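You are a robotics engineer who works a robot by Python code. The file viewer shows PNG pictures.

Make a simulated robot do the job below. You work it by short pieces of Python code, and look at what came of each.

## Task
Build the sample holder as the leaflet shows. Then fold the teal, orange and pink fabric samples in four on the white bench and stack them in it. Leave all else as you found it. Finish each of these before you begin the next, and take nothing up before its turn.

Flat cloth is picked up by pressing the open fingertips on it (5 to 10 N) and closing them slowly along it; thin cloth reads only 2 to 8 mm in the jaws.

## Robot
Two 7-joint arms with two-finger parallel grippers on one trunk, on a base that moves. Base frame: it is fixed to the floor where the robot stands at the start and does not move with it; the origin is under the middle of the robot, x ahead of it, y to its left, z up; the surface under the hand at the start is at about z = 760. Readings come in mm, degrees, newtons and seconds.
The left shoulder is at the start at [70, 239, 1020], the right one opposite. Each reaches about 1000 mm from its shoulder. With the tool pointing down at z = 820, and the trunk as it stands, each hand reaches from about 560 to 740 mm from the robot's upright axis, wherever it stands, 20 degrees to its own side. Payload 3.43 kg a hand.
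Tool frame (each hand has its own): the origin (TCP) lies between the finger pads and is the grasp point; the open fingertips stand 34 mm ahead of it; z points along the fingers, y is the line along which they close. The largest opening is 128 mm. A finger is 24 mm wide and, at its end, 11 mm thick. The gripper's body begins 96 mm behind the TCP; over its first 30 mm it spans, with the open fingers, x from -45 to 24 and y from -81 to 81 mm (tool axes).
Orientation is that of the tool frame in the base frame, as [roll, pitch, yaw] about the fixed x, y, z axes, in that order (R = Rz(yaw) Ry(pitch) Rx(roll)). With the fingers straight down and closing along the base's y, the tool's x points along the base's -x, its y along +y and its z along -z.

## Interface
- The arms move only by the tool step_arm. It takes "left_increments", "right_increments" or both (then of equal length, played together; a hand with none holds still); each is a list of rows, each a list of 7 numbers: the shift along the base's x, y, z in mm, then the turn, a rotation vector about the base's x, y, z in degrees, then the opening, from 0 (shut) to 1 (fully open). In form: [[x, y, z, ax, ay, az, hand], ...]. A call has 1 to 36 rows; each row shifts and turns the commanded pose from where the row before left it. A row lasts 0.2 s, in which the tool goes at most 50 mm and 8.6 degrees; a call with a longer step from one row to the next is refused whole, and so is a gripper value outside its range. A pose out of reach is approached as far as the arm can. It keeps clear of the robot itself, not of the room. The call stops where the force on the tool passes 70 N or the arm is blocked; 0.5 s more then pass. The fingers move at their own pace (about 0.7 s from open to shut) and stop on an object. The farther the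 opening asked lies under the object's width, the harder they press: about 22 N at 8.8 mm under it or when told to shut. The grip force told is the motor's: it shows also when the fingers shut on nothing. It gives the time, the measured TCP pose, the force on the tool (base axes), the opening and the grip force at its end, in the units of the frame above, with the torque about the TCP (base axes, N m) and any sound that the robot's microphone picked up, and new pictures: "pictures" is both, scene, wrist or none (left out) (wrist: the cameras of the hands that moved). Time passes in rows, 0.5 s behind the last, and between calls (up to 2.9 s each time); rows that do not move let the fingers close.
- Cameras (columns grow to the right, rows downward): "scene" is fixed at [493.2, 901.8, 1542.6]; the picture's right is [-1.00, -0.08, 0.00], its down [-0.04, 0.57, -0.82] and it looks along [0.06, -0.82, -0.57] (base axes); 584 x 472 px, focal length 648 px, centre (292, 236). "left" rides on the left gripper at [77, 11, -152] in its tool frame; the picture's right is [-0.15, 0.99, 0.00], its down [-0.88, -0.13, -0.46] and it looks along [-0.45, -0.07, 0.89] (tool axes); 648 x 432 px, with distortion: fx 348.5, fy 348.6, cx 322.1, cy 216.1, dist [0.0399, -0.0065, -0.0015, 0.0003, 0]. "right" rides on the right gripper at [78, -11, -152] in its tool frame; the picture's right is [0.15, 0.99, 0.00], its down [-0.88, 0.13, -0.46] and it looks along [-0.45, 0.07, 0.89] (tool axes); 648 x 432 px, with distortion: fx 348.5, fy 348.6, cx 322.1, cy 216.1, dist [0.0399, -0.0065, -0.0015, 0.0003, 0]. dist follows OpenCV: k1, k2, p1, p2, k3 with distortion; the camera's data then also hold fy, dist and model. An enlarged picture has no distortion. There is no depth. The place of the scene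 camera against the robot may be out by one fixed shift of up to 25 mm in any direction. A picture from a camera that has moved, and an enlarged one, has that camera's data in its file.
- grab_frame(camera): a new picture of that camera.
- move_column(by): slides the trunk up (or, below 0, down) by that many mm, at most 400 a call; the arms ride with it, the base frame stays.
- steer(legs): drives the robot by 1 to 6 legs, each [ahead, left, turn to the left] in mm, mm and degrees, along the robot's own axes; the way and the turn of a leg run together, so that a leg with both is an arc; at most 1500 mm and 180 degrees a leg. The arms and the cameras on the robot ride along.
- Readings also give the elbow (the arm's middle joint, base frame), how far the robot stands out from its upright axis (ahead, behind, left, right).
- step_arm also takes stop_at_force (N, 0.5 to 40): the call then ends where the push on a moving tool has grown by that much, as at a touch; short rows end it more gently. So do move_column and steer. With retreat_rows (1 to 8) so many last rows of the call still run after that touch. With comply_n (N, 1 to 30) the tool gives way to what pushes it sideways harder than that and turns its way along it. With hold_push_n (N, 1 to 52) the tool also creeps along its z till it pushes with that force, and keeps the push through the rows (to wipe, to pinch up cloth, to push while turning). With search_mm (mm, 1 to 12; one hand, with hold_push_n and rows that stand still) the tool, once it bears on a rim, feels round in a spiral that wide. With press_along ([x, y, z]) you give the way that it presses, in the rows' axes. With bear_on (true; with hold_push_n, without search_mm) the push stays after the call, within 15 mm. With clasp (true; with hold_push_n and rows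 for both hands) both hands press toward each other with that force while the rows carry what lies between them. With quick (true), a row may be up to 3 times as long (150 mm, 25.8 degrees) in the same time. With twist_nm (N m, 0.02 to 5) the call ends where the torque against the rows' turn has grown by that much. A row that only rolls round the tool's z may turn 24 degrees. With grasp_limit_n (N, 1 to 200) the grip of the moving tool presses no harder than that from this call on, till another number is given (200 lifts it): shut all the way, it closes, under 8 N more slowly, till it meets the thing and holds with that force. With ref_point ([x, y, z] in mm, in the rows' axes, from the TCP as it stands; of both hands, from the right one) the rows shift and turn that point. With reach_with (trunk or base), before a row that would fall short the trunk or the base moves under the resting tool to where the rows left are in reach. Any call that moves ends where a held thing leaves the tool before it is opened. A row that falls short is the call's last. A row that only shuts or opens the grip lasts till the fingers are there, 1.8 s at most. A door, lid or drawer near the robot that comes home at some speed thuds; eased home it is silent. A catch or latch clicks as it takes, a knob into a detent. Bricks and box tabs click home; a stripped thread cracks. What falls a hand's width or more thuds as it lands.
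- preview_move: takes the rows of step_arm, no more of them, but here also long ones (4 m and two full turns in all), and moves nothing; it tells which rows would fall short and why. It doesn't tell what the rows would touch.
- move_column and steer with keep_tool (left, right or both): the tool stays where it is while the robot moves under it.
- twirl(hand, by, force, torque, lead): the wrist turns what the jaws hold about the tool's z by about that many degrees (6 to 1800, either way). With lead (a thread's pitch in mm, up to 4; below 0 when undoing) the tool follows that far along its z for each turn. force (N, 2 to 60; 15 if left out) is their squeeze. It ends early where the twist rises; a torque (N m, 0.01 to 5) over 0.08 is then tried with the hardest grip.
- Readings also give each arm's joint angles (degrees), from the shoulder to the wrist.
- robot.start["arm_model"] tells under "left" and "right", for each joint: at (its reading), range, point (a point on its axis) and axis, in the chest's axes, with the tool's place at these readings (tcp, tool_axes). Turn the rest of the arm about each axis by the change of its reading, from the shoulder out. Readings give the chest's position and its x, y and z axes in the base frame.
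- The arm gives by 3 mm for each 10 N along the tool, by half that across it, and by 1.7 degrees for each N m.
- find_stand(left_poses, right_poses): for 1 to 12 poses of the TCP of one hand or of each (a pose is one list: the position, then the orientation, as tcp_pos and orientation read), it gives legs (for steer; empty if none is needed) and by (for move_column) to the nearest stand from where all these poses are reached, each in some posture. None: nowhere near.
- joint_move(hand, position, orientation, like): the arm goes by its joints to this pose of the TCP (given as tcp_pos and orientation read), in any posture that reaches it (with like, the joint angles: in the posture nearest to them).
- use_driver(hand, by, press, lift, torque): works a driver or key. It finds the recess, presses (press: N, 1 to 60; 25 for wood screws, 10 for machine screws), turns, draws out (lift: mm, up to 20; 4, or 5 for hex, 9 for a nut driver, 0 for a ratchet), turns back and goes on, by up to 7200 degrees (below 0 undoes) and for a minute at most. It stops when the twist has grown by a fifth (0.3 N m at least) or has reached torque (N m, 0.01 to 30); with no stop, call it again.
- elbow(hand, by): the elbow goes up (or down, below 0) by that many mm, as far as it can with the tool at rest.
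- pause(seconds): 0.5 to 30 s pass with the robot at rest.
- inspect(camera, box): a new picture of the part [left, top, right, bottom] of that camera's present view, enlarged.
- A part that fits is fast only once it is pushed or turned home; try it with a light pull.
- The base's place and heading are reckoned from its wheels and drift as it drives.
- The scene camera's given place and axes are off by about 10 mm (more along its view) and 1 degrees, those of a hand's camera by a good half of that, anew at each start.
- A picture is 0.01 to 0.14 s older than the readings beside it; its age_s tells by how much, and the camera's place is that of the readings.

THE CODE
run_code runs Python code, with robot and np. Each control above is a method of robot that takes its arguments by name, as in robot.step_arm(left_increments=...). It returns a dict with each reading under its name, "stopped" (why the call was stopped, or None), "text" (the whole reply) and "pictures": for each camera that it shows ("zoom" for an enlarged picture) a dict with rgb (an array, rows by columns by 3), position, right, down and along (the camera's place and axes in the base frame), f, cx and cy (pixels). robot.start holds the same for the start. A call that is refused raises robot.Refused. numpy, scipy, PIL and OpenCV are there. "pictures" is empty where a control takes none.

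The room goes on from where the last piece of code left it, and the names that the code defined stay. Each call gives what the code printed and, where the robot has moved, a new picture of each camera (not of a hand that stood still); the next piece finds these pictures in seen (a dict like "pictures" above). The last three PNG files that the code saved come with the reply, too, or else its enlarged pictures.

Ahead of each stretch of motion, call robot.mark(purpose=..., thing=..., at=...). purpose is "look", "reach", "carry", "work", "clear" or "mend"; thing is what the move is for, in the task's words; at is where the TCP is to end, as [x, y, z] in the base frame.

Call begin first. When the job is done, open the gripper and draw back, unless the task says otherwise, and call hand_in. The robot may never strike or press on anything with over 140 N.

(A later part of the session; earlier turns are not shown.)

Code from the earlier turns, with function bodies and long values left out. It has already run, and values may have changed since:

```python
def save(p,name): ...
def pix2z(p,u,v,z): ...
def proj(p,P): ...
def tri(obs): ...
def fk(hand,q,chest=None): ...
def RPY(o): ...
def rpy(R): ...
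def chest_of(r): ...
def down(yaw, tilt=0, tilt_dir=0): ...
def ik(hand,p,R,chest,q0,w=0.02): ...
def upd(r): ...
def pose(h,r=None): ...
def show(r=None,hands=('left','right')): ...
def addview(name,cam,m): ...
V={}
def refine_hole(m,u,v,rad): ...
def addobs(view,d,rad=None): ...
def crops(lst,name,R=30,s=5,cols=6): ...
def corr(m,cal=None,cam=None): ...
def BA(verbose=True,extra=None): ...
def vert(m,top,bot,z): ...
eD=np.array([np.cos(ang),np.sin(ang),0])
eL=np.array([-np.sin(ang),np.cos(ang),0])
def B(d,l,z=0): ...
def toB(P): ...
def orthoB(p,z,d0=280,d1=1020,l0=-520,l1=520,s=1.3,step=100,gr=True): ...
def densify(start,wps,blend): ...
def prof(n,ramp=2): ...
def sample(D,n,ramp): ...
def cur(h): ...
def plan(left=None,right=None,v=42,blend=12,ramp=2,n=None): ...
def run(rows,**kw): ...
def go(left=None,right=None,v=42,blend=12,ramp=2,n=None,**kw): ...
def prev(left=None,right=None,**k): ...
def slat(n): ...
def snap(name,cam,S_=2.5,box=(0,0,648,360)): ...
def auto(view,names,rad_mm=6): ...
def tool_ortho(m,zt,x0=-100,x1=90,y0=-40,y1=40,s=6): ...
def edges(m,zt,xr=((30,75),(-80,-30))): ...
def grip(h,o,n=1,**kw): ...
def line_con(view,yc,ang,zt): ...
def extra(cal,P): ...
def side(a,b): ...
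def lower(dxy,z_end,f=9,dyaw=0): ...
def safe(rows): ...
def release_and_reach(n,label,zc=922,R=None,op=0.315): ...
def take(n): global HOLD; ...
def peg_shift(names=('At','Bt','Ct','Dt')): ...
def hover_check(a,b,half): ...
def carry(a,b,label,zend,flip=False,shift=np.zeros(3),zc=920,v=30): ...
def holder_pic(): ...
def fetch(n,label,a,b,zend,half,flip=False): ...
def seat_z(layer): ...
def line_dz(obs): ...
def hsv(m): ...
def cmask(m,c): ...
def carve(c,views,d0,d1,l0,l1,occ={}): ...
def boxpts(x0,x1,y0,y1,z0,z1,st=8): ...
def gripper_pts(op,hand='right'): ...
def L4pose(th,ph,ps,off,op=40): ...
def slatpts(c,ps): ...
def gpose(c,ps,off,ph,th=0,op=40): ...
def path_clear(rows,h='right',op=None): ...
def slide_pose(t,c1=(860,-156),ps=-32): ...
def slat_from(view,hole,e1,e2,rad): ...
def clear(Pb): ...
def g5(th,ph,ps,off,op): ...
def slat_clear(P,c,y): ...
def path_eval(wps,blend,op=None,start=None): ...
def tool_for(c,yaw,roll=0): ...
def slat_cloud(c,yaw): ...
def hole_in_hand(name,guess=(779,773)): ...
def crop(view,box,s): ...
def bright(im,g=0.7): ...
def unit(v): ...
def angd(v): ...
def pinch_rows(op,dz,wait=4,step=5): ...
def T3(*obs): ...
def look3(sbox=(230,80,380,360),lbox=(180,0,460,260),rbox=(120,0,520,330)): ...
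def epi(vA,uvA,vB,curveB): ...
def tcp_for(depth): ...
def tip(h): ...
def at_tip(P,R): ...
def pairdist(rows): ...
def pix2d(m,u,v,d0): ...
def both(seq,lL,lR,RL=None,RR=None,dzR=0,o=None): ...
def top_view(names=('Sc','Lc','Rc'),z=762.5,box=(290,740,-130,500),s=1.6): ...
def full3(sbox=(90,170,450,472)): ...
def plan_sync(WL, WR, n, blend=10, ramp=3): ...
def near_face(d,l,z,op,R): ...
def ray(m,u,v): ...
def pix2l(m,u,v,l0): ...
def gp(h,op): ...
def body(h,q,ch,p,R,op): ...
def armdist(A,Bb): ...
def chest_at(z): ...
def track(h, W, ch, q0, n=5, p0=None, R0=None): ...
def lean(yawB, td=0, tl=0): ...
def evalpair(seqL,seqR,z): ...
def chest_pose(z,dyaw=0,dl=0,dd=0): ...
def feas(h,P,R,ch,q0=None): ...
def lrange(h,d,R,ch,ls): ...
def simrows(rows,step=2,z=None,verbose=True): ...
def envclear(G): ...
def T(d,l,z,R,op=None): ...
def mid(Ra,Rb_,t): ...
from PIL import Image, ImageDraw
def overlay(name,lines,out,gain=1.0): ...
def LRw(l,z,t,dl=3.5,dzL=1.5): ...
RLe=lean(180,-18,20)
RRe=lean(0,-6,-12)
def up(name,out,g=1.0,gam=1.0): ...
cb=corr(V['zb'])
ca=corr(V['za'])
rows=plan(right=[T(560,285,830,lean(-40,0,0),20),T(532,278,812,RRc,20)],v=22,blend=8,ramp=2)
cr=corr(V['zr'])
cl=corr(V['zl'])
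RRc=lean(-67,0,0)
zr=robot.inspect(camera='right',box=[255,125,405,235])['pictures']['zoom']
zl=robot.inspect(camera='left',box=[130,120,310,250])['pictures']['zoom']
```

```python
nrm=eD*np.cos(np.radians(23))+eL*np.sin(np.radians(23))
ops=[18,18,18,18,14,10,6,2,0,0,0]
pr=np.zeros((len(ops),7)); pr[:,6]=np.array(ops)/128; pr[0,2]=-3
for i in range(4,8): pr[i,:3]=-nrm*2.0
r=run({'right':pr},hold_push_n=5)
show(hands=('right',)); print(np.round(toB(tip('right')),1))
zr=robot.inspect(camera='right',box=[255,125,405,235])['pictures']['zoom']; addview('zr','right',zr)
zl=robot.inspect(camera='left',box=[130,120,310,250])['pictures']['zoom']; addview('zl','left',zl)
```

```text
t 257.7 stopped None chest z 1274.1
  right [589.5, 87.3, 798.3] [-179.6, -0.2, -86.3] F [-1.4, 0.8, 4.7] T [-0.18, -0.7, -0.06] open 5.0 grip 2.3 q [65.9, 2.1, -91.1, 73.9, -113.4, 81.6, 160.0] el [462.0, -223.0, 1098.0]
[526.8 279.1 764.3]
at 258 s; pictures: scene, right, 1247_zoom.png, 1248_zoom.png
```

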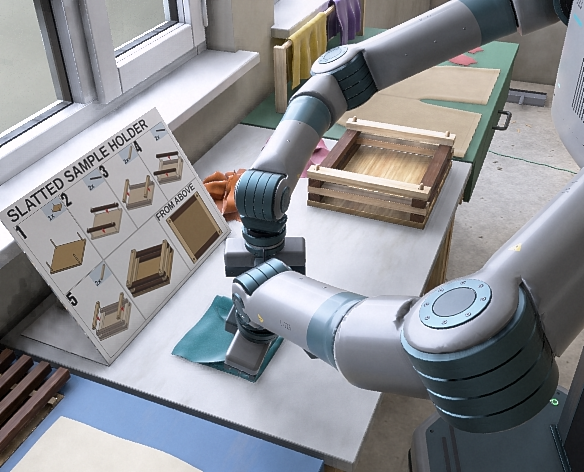

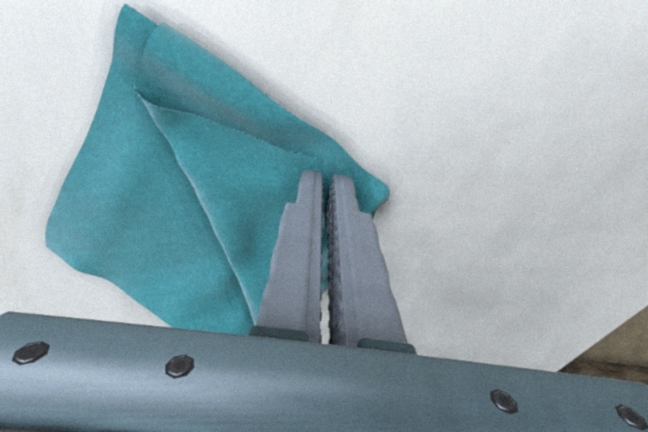

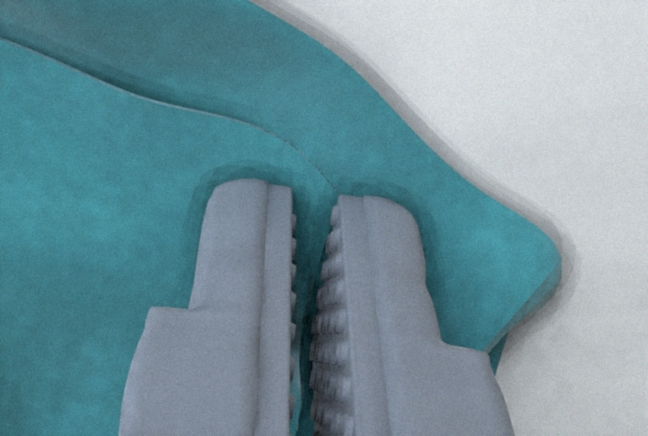

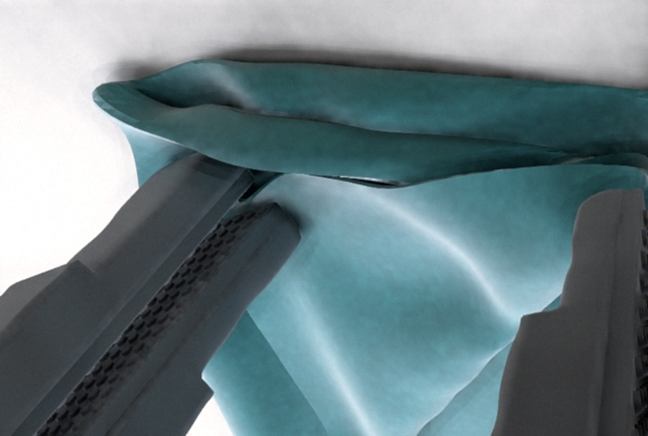

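```python
pr=np.zeros((4,7)); pr[:,6]=np.array([4.5,0,0,0])/128
r=run({'right':pr})
show(hands=('right',)); print(np.round(toB(tip('right')),1))
zr=robot.inspect(camera='right',box=[255,125,405,235])['pictures']['zoom']; addview('zr','right',zr)
zl=robot.inspect(camera='left',box=[130,120,310,250])['pictures']['zoom']; addview('zl','left',zl)
```

```text
t 259.9 stopped None chest z 1274.0
  right [589.6, 87.2, 799.2] [-179.9, -0.4, -86.3] F [-4.2, 0.3, -1.7] T [-0.11, -0.72, -0.06] open 1.6 grip 22.1 q [66.0, 2.0, -91.0, 73.7, -113.2, 81.9, 159.9] el [462.0, -222.0, 1099.0]
[526.8 278.8 765.2]
at 260 s; pictures: scene, right, 1251_zoom.png, 1252_zoom.png
```

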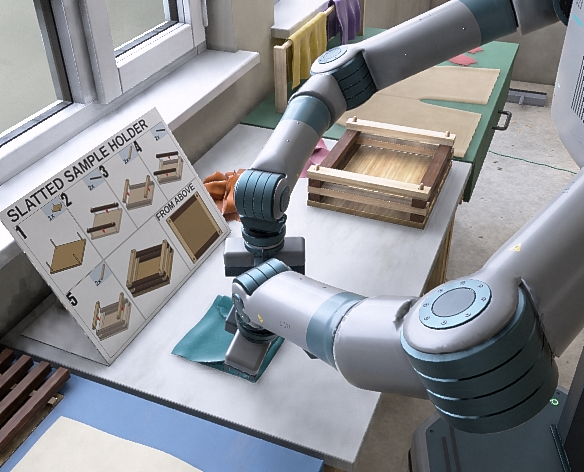

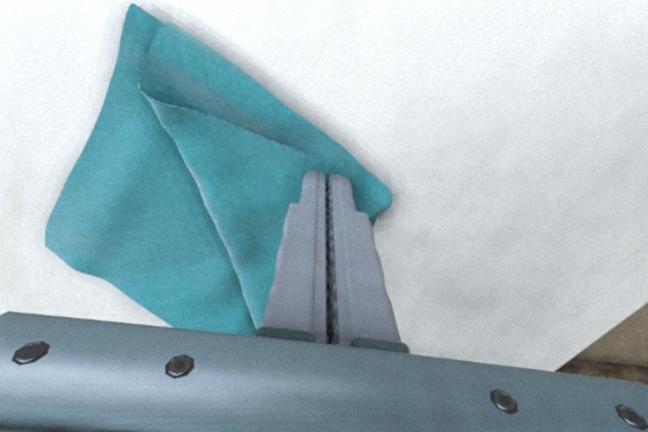

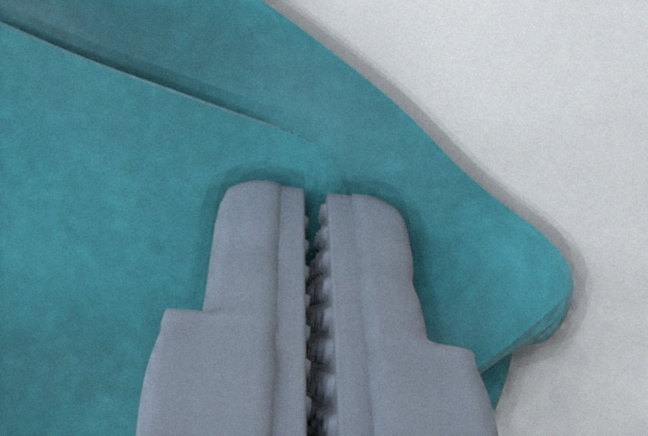

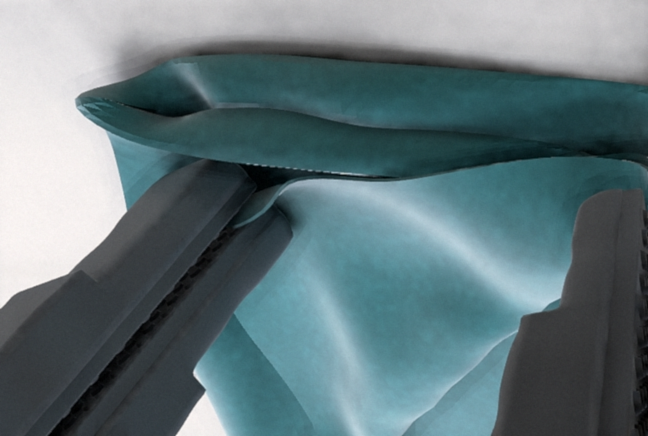

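```python
robot.mark(purpose='work',thing='teal fabric sample (outer corner over to the far corner)',at=T(624,390,777,RRe)[0].tolist())
rows=plan(right=[T(529,282,790,RRc),T(552,308,822,lean(-50,0,-2))],v=16,blend=5,ramp=2)
run(rows); show(hands=('right',)); print(np.round(toB(tip('right')),1))
zr=robot.inspect(camera='right',box=[180,80,460,290])['pictures']['zoom']; addview('zr','right',zr)
zl=robot.inspect(camera='left',box=[120,120,380,330])['pictures']['zoom']; addview('zl','left',zl)
```

```text
t 262.1 stopped None chest z 1274.0
  right [622.4, 104.3, 851.3] [-178.9, 2.1, -69.7] F [-4.7, -0.3, -2.3] T [-0.03, -0.85, -0.13] open 1.6 grip 21.9 q [70.7, 0.6, -88.9, 70.2, -108.2, 82.0, 140.1] el [475.0, -211.0, 1133.0]
[551.6 307.5 817.3]
at 262 s; pictures: scene, right, 1255_zoom.png, 1256_zoom.png
```

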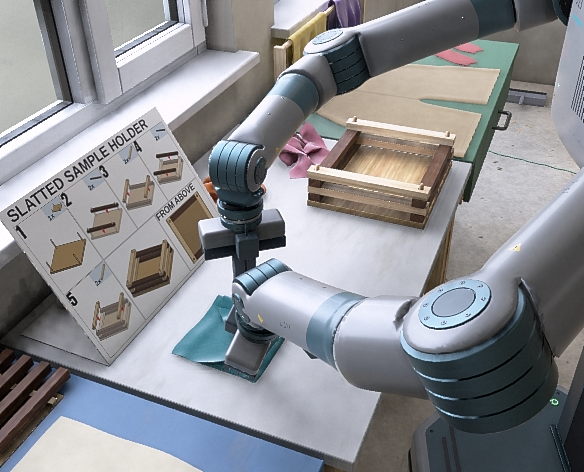

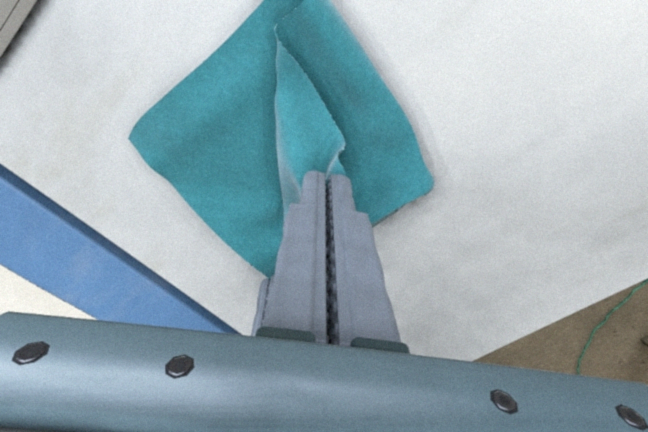

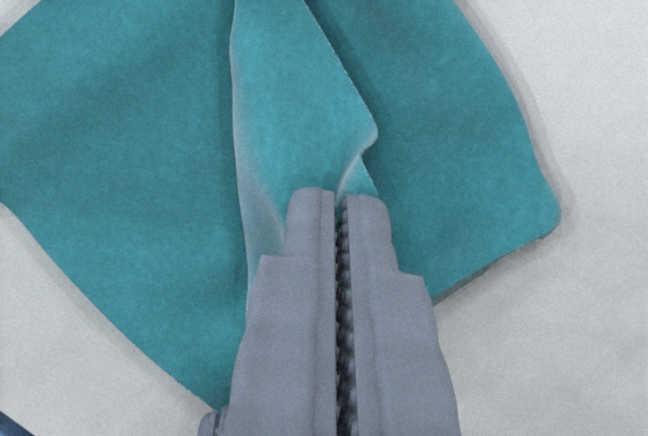

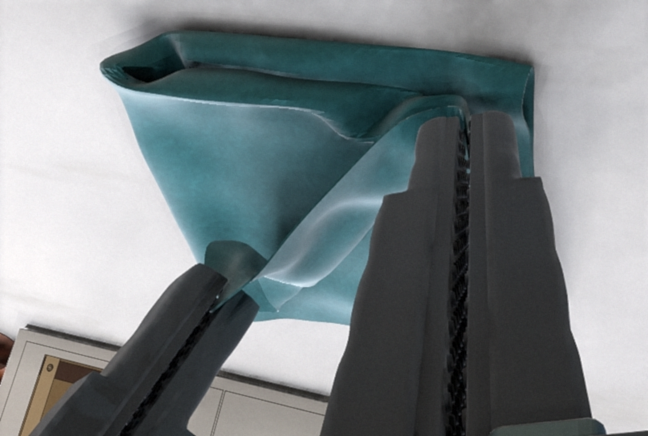

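```python
RRe=lean(-15,-6,-12)
rows=plan(right=[T(585,345,826,lean(-35,-3,-6)),T(612,376,804,lean(-22,-5,-10)),T(625,390,778,RRe)],v=16,blend=6,ramp=2)
simrows(rows)
if safe(rows):
    run(rows); show(hands=('right',)); print(np.round(toB(tip('right')),1))
    zr=robot.inspect(camera='right',box=[250,110,430,240])['pictures']['zoom']; addview('zr','right',zr)
    zs=robot.inspect(camera='scene',box=[155,290,255,385])['pictures']['zoom']; addview('zs','scene',zs)
```

```text
rows 14 armdist [np.float64(53.0), 0, array([137., 128., 117.,  53.])] ik err {'left': 0, 'right': np.float64(0.0)} env {'left': 190, 'right': 89} q end {'left': [73, 49, -103, 99, 80, -41, 34], 'right': [69, -10, -90, 43, -109, 64, 90]}
t 265.3 stopped None chest z 1274.0
  right [713.1, 153.1, 810.7] [-167.0, -2.7, -35.3] F [-6.3, -1.1, -3.5] T [0.26, -0.94, -0.17] open 1.6 grip 22.2 q [69.3, -9.1, -90.8, 45.0, -109.9, 64.3, 92.1] el [461.0, -139.0, 1126.0]
[624.7 389.3 777.6]
at 265 s; pictures: scene, right, 1260_zoom.png, 1261_zoom.png
```

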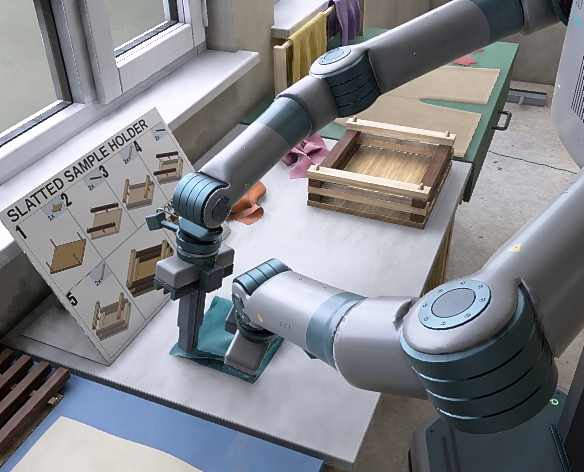

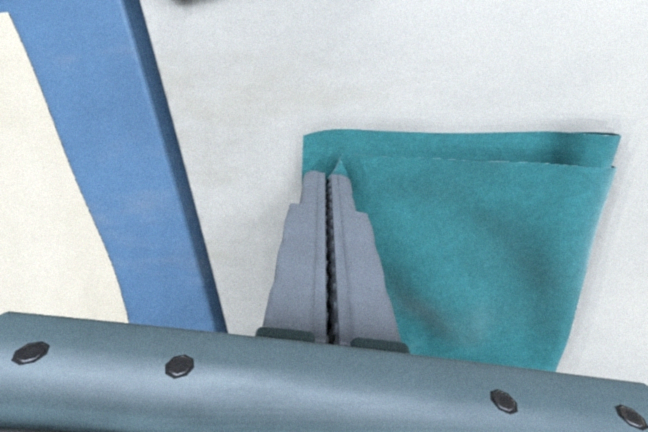

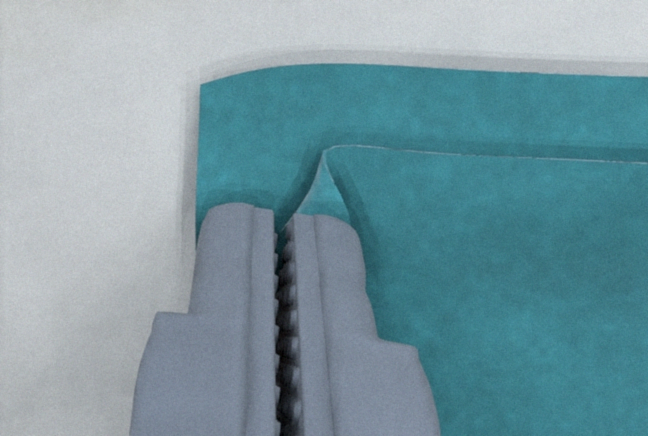

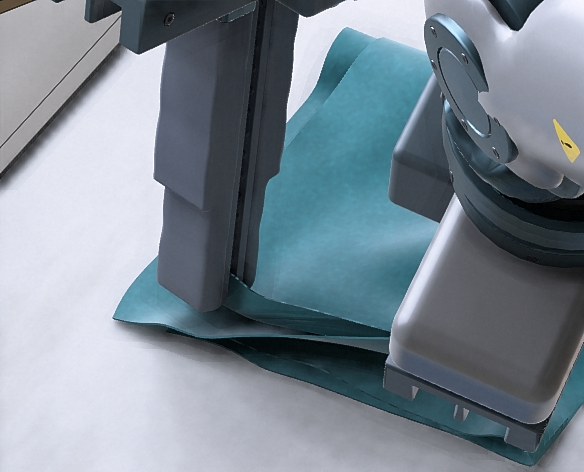

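```python
robot.mark(purpose='clear',thing='teal fabric sample',at=T(630,400,830,RRe)[0].tolist())
run({'left':np.array([[0,0,0,0,0,0,12/128]]),'right':np.array([[0,0,1.5,0,0,0,22/128]])})
RRe2=lean(-15,-6,-16)
WR=[T(631,404,777,RRe,22),T(638,422,777,RRe2,22),T(634,416,800,RRe2,22),T(620,370,850,lean(-15,-4,-10),22)]
WL=[T(507,404,783,RLe,12),T(507,418,782,RLe,12),T(503,422,806,RLe,14),T(470,420,860,lean(180,-18,12),20)]
rows=plan_sync(WL,WR,11,blend=4,ramp=1)
simrows(rows)
if safe(rows):
    run(rows); show()
```

```text
rows 11 armdist [np.float64(62.0), 0, array([129., 121., 102.,  62.])] ik err {'left': np.float64(0.0), 'right': np.float64(0.0)} env {'left': 188, 'right': 79} q end {'left': [80, 55, -103, 112, 73, -52, 44], 'right': [75, -5, -89, 55, -106, 73, 95]}
t 269.4 stopped None chest z 1274.1
  left [576.2, 248.8, 891.7] [-167.4, 17.3, 164.3] F [0.7, -0.5, -0.2] T [0.07, 0.14, -0.11] open 19.8 grip 0.1 q [80.4, 55.7, -103.5, 113.0, 72.4, -51.5, 44.1] el [333.0, 576.0, 1223.0]
  right [702.8, 136.1, 883.6] [-169.0, -1.2, -34.7] F [-4.8, -0.2, -3.4] T [0.03, -0.91, -0.23] open 21.7 grip 0.2 q [74.9, -3.9, -88.9, 56.9, -106.5, 72.5, 96.6] el [481.0, -178.0, 1164.0]
at 269 s; pictures: scene, right, left
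```

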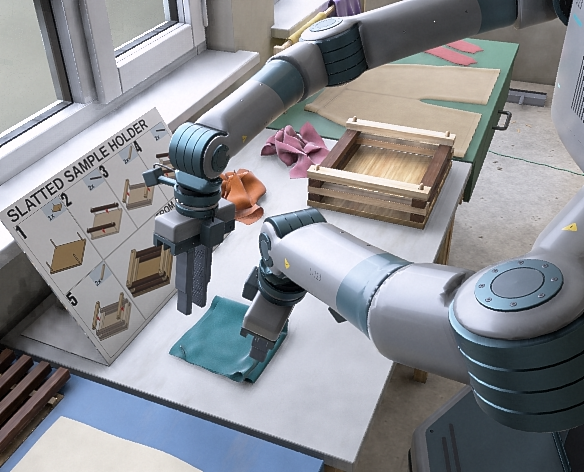

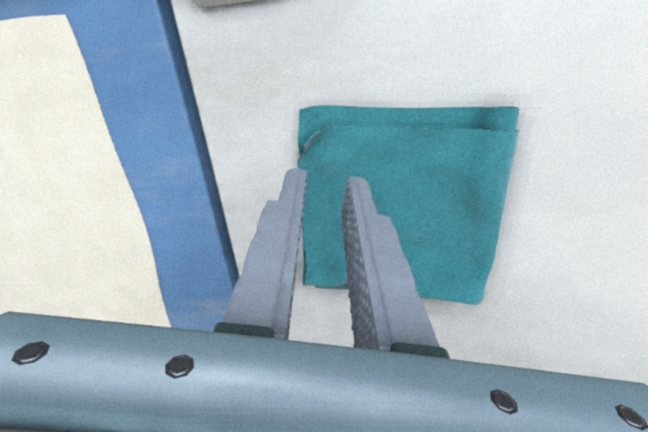

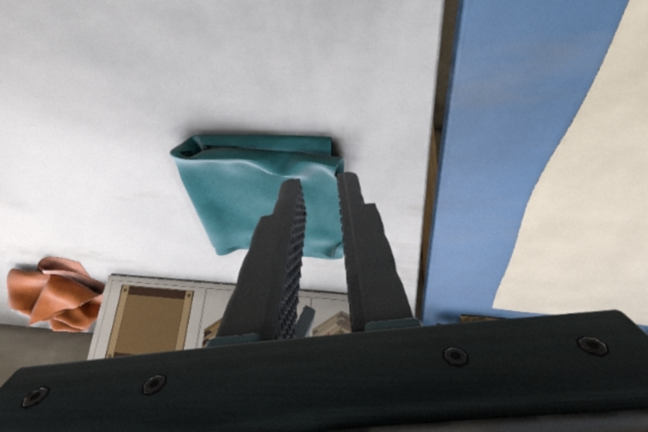

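```python
zr=robot.inspect(camera='right',box=[230,80,530,300])['pictures']['zoom']; addview('zr','right',zr)
zl=robot.inspect(camera='left',box=[100,120,380,310])['pictures']['zoom']; addview('zl','left',zl)
zs=robot.inspect(camera='scene',box=[155,275,305,395])['pictures']['zoom']; addview('zs','scene',zs)
```

```text
at 269 s; pictures: 1267_zoom.png, 1268_zoom.png, 1269_zoom.png
```

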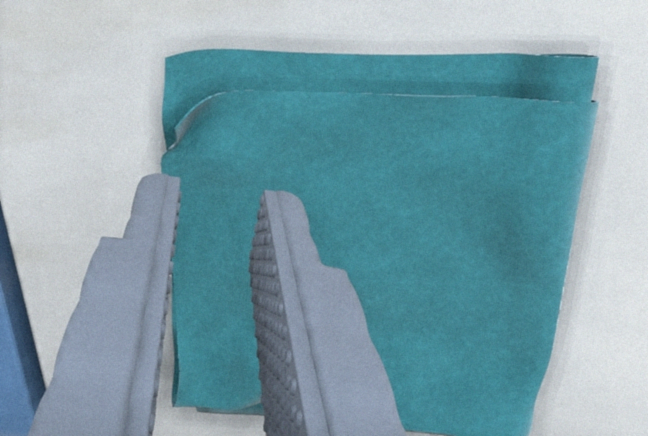

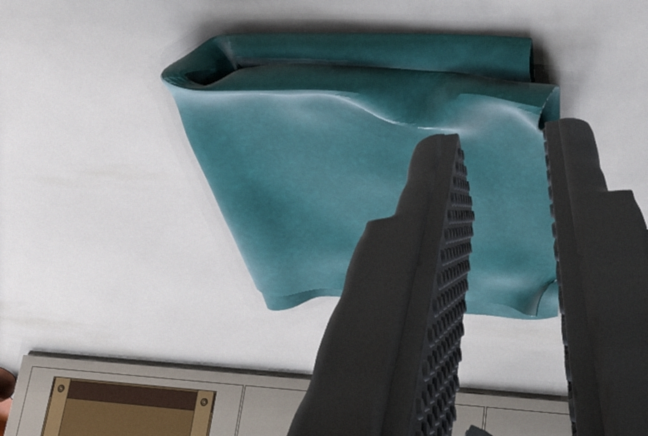

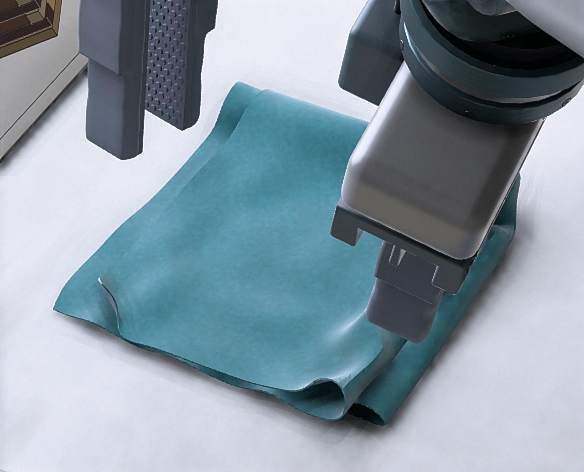

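```python
za=robot.inspect(camera='right',box=[285,100,365,165])['pictures']['zoom']; addview('za','right',za)
zb=robot.inspect(camera='left',box=[295,205,375,270])['pictures']['zoom']; addview('zb','left',zb)
zc=robot.inspect(camera='scene',box=[160,322,230,378])['pictures']['zoom']; addview('zc','scene',zc)
```

```text
at 269 s; pictures: 1270_zoom.png, 1271_zoom.png, 1272_zoom.png
```

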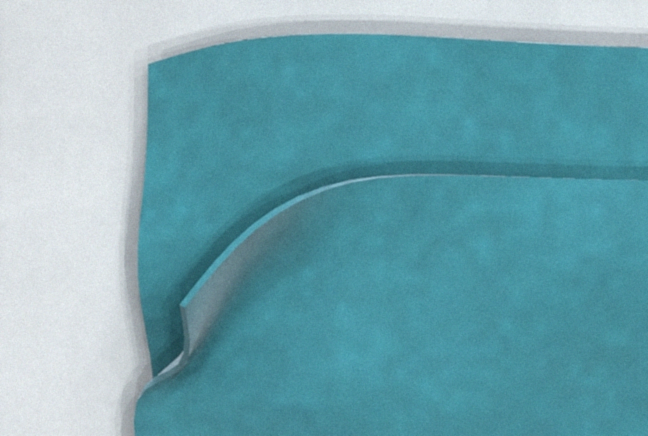

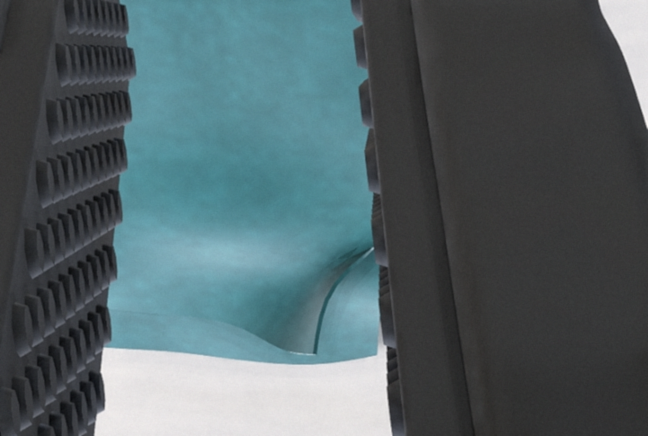

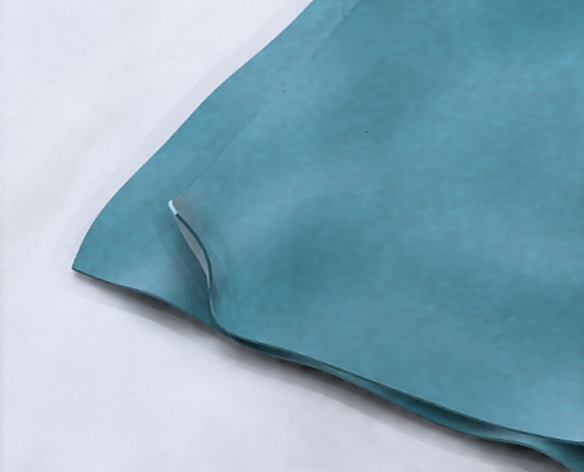

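```python
for k,v in V.items():
    tp=v.get('tp'); print(k,v['cam'],v['rgb'].shape[:2],None if tp is None else np.round(toB(tp)).astype(int).tolist(),end=' | ')
import glob,os
print(len(glob.glob('*.png')), sorted(glob.glob('*.png'),key=os.path.getmtime)[-5:], os.getcwd())
```

```text
R0 right (950, 1620) [465, -239, 940] | L0 left (950, 1620) [617, 216, 900] | S0 scene (1400, 1360) None | R1 right (950, 1620) [465, -239, 1275] | L1 left (950, 1620) [618, 215, 1234] | S1 scene (1400, 1360) None | S1b scene (1140, 1260) None | S1f scene (1146, 1500) None | R2 right (900, 1620) [424, -3, 991] | R3 right (900, 1620) [349, 62, 800] | R4 right (1050, 780) [349, 63, 800] | S2 scene (840, 600) None | R5 right (900, 1620) [367, -259, 908] | S3 scene (700, 900) None | R6 right (900, 1620) [581, 149, 799] | t right (1050, 780) [689, 157, 796] | S scene (775, 950) None | R7 right (900, 1620) [586, 42, 926] | S4 scene (1400, 1360) None | S5 scene (600, 600) None | R8 right (900, 1620) [584, 68, 796] | S6 scene (1140, 900) None | Sb scene (1015, 630) None | R9 right (900, 1620) [632, 272, 1035] | R10 right (900, 1620) [595, -258, 903] | R11 right (900, 1620) [690, 157, 821] | R12 right (900, 1620) [790, -213, 923] | R13 right (900, 1620) [869, -195, 813] | R14 right (900, 1620) [817, -199, 812] | R15 right (900, 1620) [851, -211, 815] | R16 right (900, 1620) [858, -210, 798] | R17 right (900, 1620) [858, -210, 796] | R18 right (900, 1620) [823, -224, 812] | R19 right (900, 1620) [554, -128, 906] | R20 right (900, 1620) [553, -130, 867] | T1 right (1100, 1175) [553, -130, 867] | La left (900, 1620) [426, 115, 809] | Ra right (900, 1620) [520, -71, 982] | Lb left (880, 1040) [427, 114, 794] | Rb right (660, 960) [520, -71, 982] | Lc left (875, 1620) [679, 434, 807] | Rc right (875, 1620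) [677, 168, 805] | Sc scene (1057, 1260) None | zs scene (472, 584) None | zl left (436, 648) [460, 427, 892] | zr right (436, 648) [617, 363, 884] | ze right (436, 648) [599, 299, 875] | za right (436, 648) [617, 363, 884] | zb left (436, 648) [460, 427, 892] | zc scene (472, 584) None | 13 ['o2.png', 's0.png', 'c.png', 'a.png', 'b.png'] /workdir/runs/start0
at 269 s; pictures: none, as the robot has not moved
```

```python
save(V['Ra'],'a.png'); save(V['R12'],'b.png')
z=robot.inspect(camera='scene',box=[205,110,345,235])['pictures']['zoom']; addview('zs','scene',z); up('zs','c.png')
```

```text
at 269 s; pictures: a.png, b.png, c.png
```

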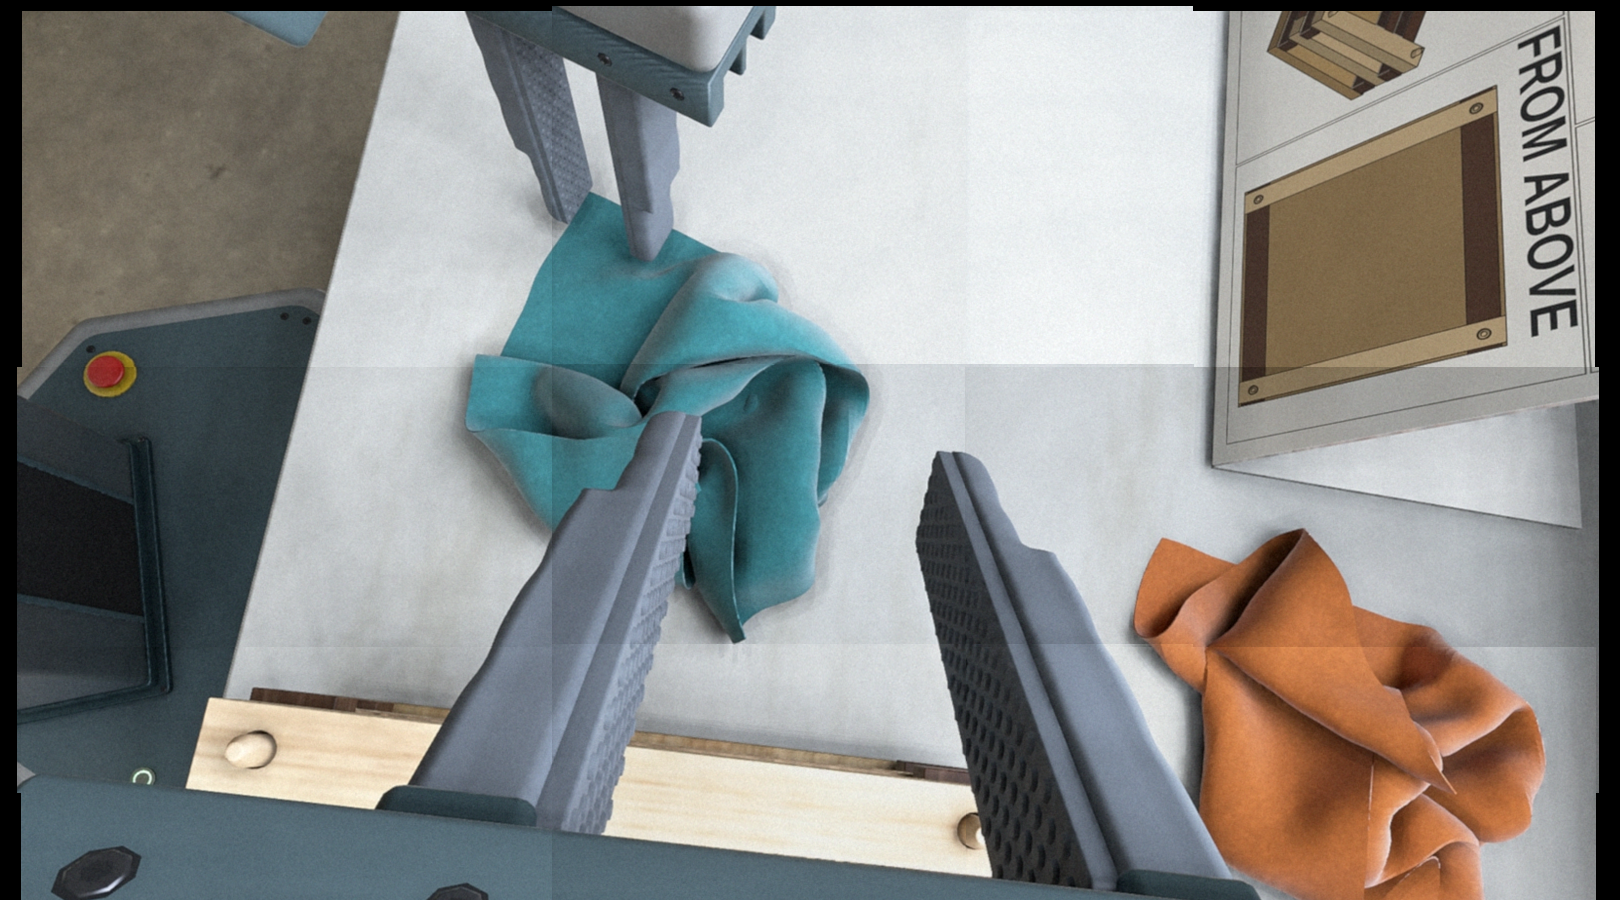

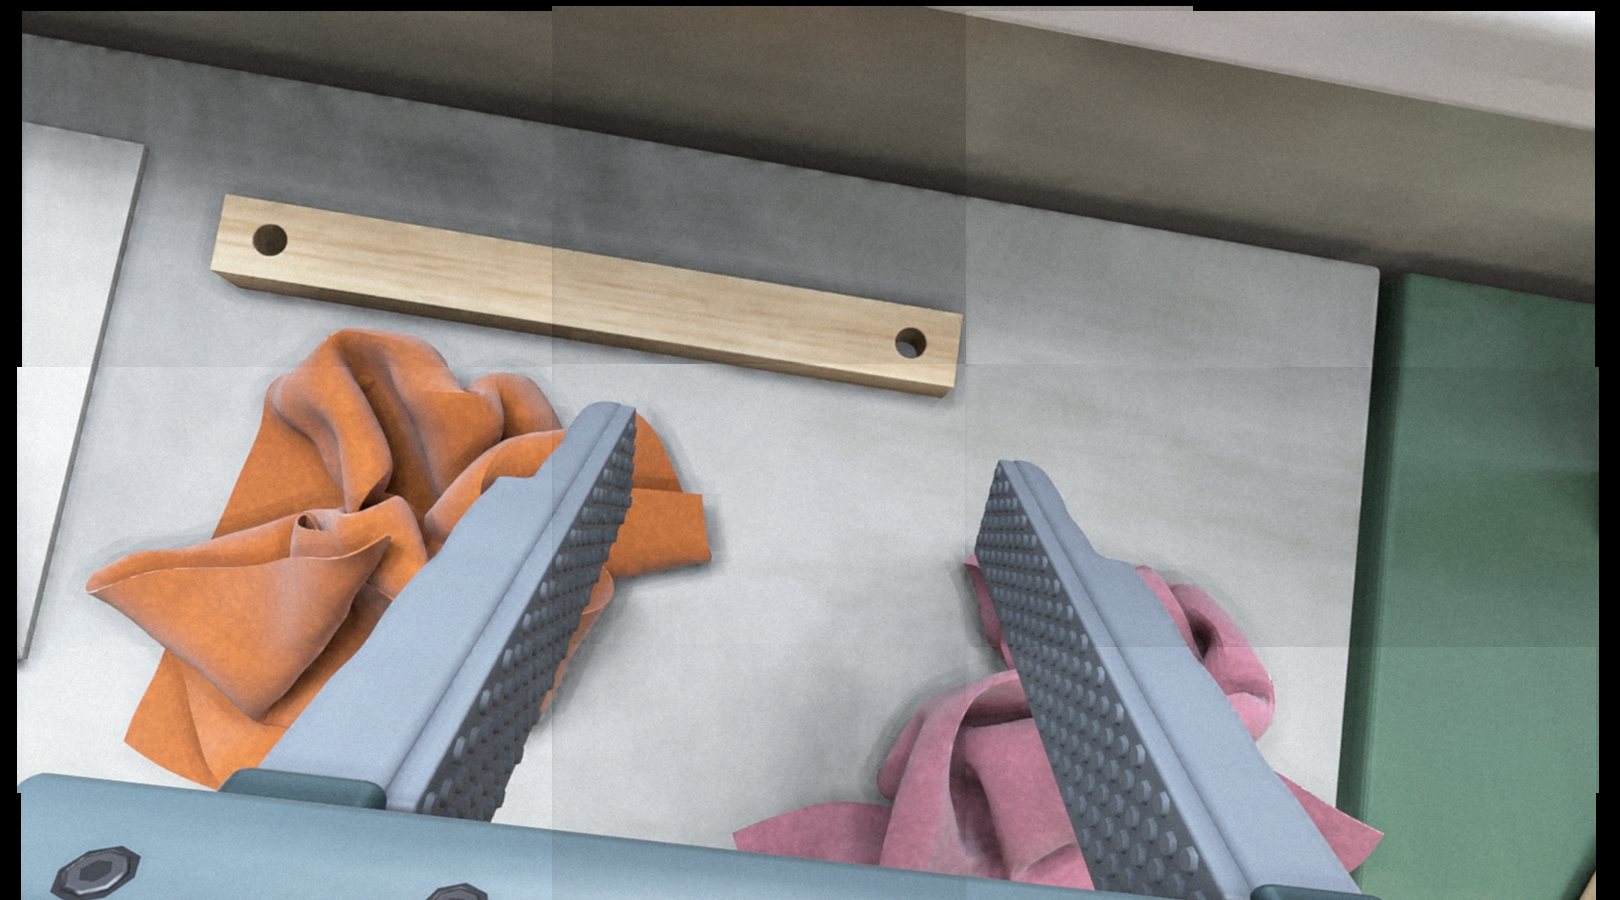

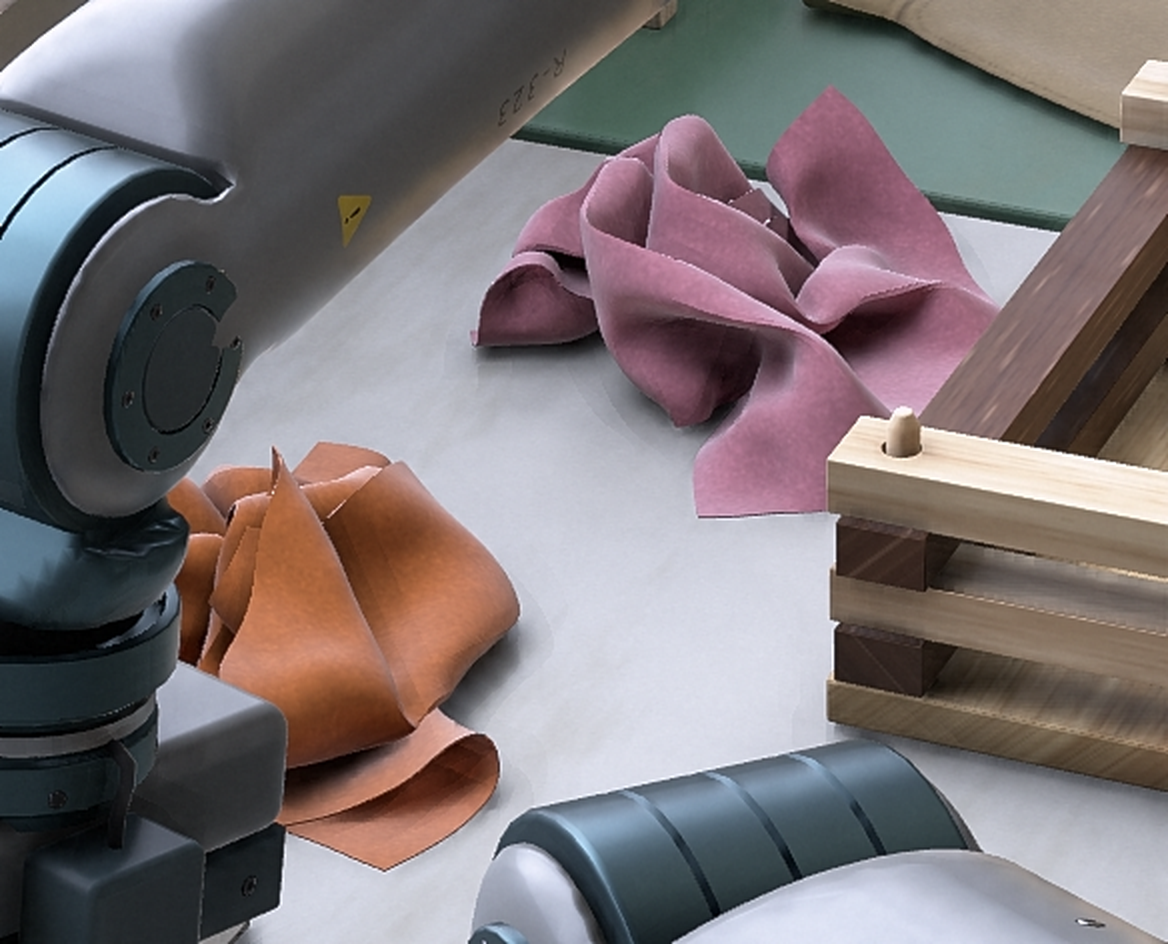

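```python
T3(('R12',390,537),('Ra',1453,793),('zs',137.5,224))
T3(('R12',262,722),('Ra',1207,650),('zs',207,362))
T3(('R12',88,590),('Ra',1302,530))
a=V['R12']['rgb'][440:740,220:520]; b=V['Ra']['rgb'][600:900,1260:1560]
Image.fromarray(np.hstack([a,b])).resize((1800,900),Image.LANCZOS).save('a.png')
z=robot.inspect(camera='scene',box=[222,160,272,205])['pictures']['zoom']; addview('zt','scene',z); up('zt','b.png')
for k in ('R15','R13'):
    print(k,np.round(proj(corr(V[k]),B(775,-70,830))))
```

```text
[783.7 -96.9 828.4] err [1.  0.9 0.1]
[716.4 -46.6 776. ] err [0.3 0.3 0.2]
[753.3  11.1 786.3] err [0.8 0.8]
R15 [ 254. -232.]
R13 [-156. 1060.]
at 269 s; pictures: a.png, b.png
```

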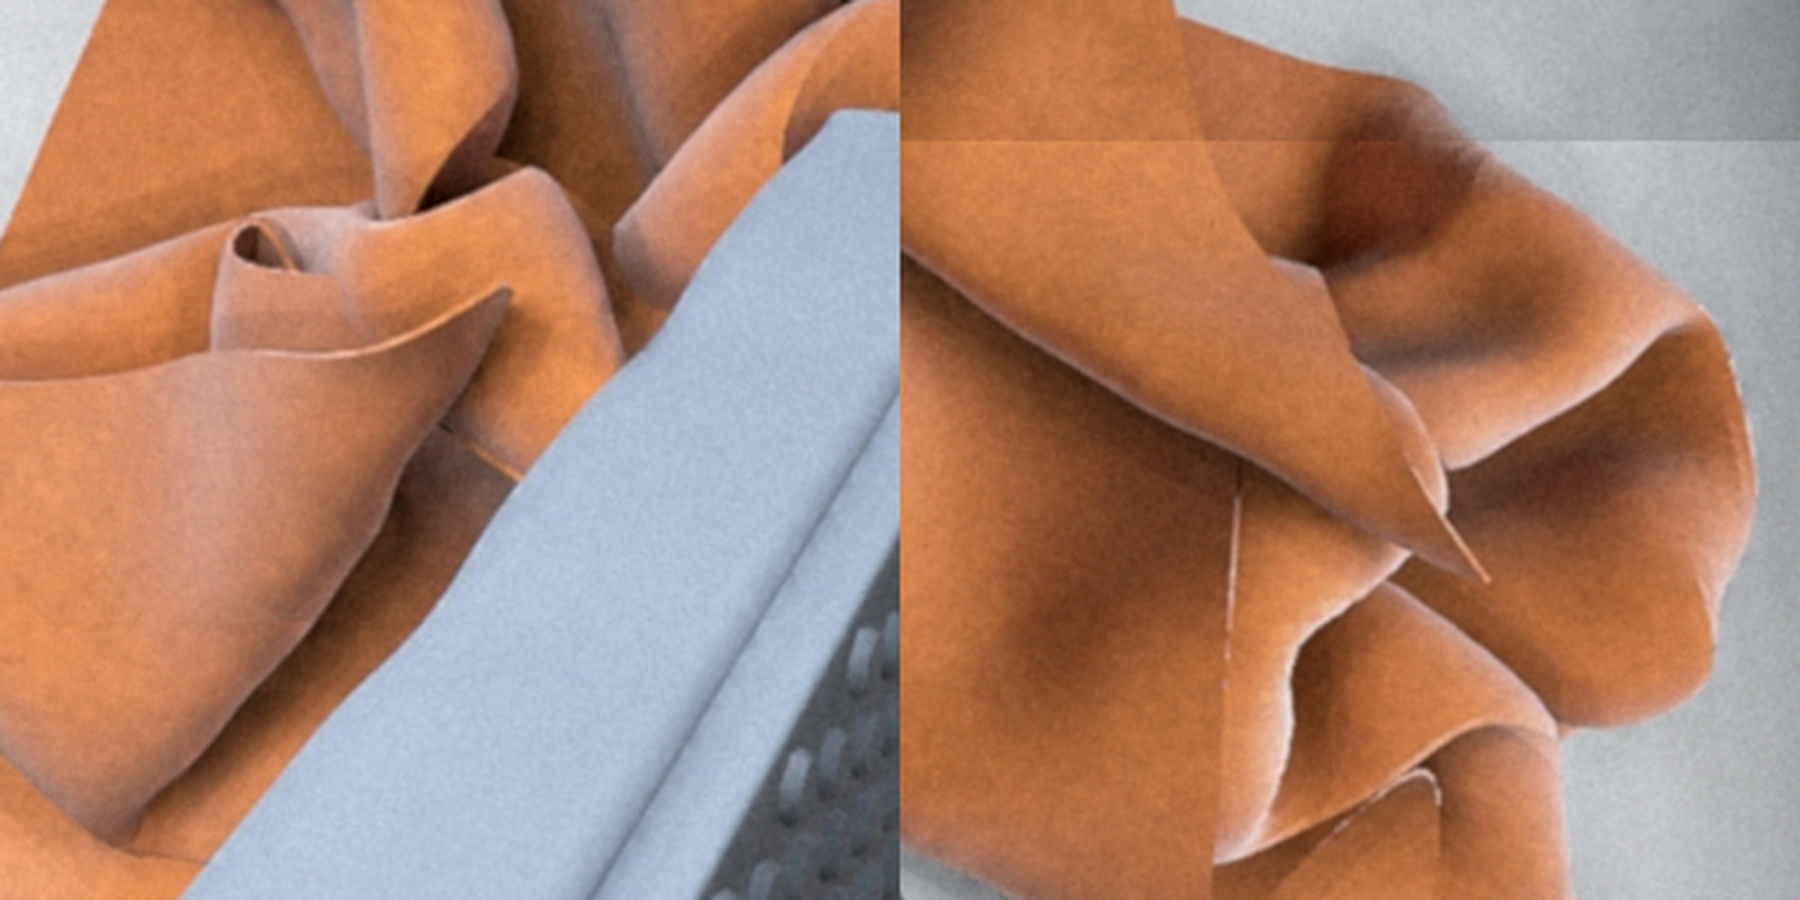

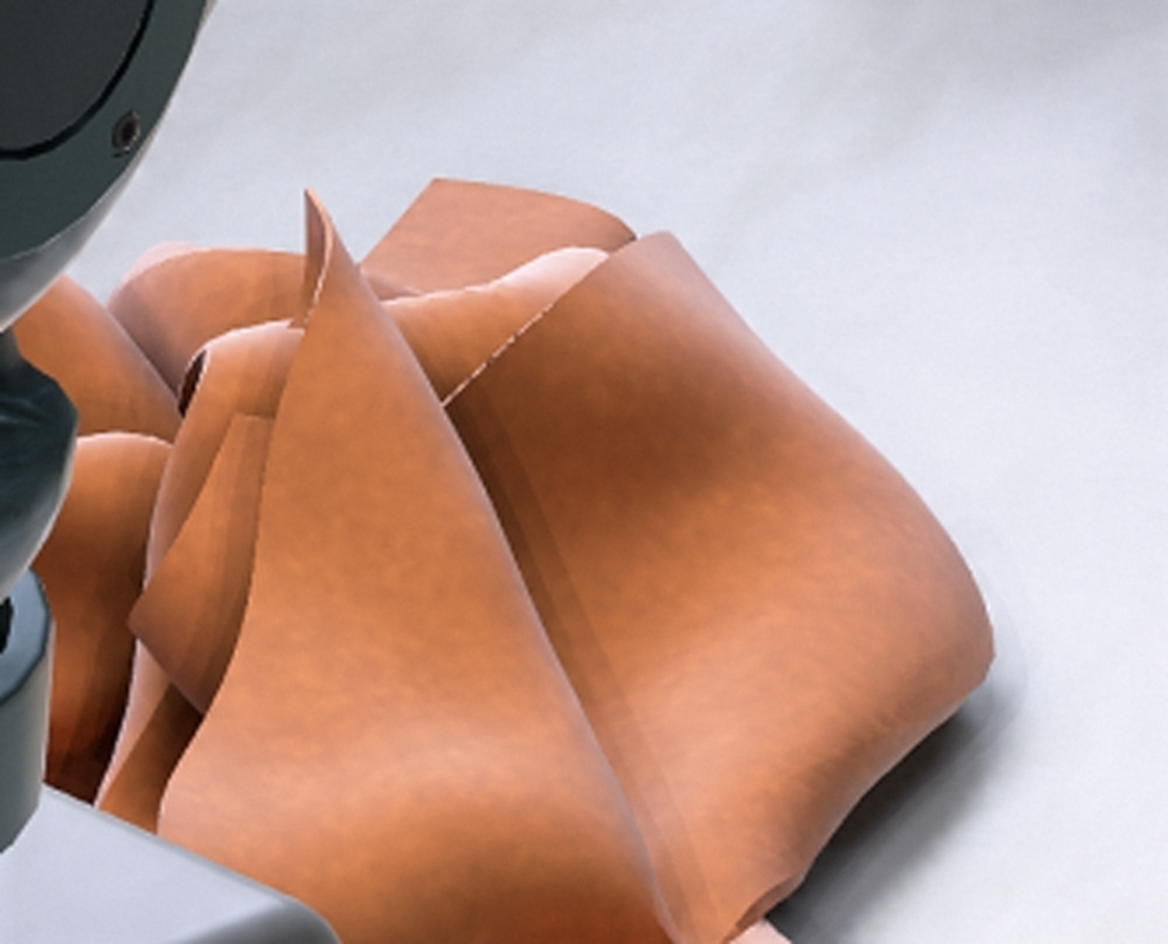

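```python
Ro=lean(120,0,0); RR0=pose('right')[1]
W=[T(640,200,890,mid(RR0,Ro,0.33),22),T(720,-10,895,mid(RR0,Ro,0.75),24),T(781,-92,860,Ro,24)]
rows=plan(right=W,v=40,blend=25,ramp=2)
simrows(rows)
if safe(rows):
    robot.mark(purpose='reach',thing='orange fabric sample (standing corner)',at=T(781,-92.5,817,Ro)[0].tolist())
    run(rows); show(hands=('right',)); print(np.round(toB(tip('right')),1))
    zr=robot.inspect(camera='right',box=[220,70,440,260])['pictures']['zoom']; addview('zr','right',zr); up('zr','a.png')
```

```text
rows 19 armdist [np.float64(106.0), 0, array([177., 169., 147., 106.])] ik err {'left': 0, 'right': np.float64(0.0)} env {'left': 260, 'right': 58} q end {'left': [80, 56, -104, 113, 72, -52, 44], 'right': [79, 41, -94, 72, -94, 77, -69]}
t 274.2 stopped None chest z 1273.1
  right [705.3, -347.9, 894.1] [-180.0, 0.0, 100.4] F [-3.5, 0.7, -2.3] T [-0.21, -0.61, -0.07] open 22.9 grip 0.0 q [79.5, 41.4, -93.8, 73.4, -94.8, 77.2, -67.6] el [407.0, -498.0, 1209.0]
[781.  -92.5 860.1]
at 274 s; pictures: scene, right, a.png
```

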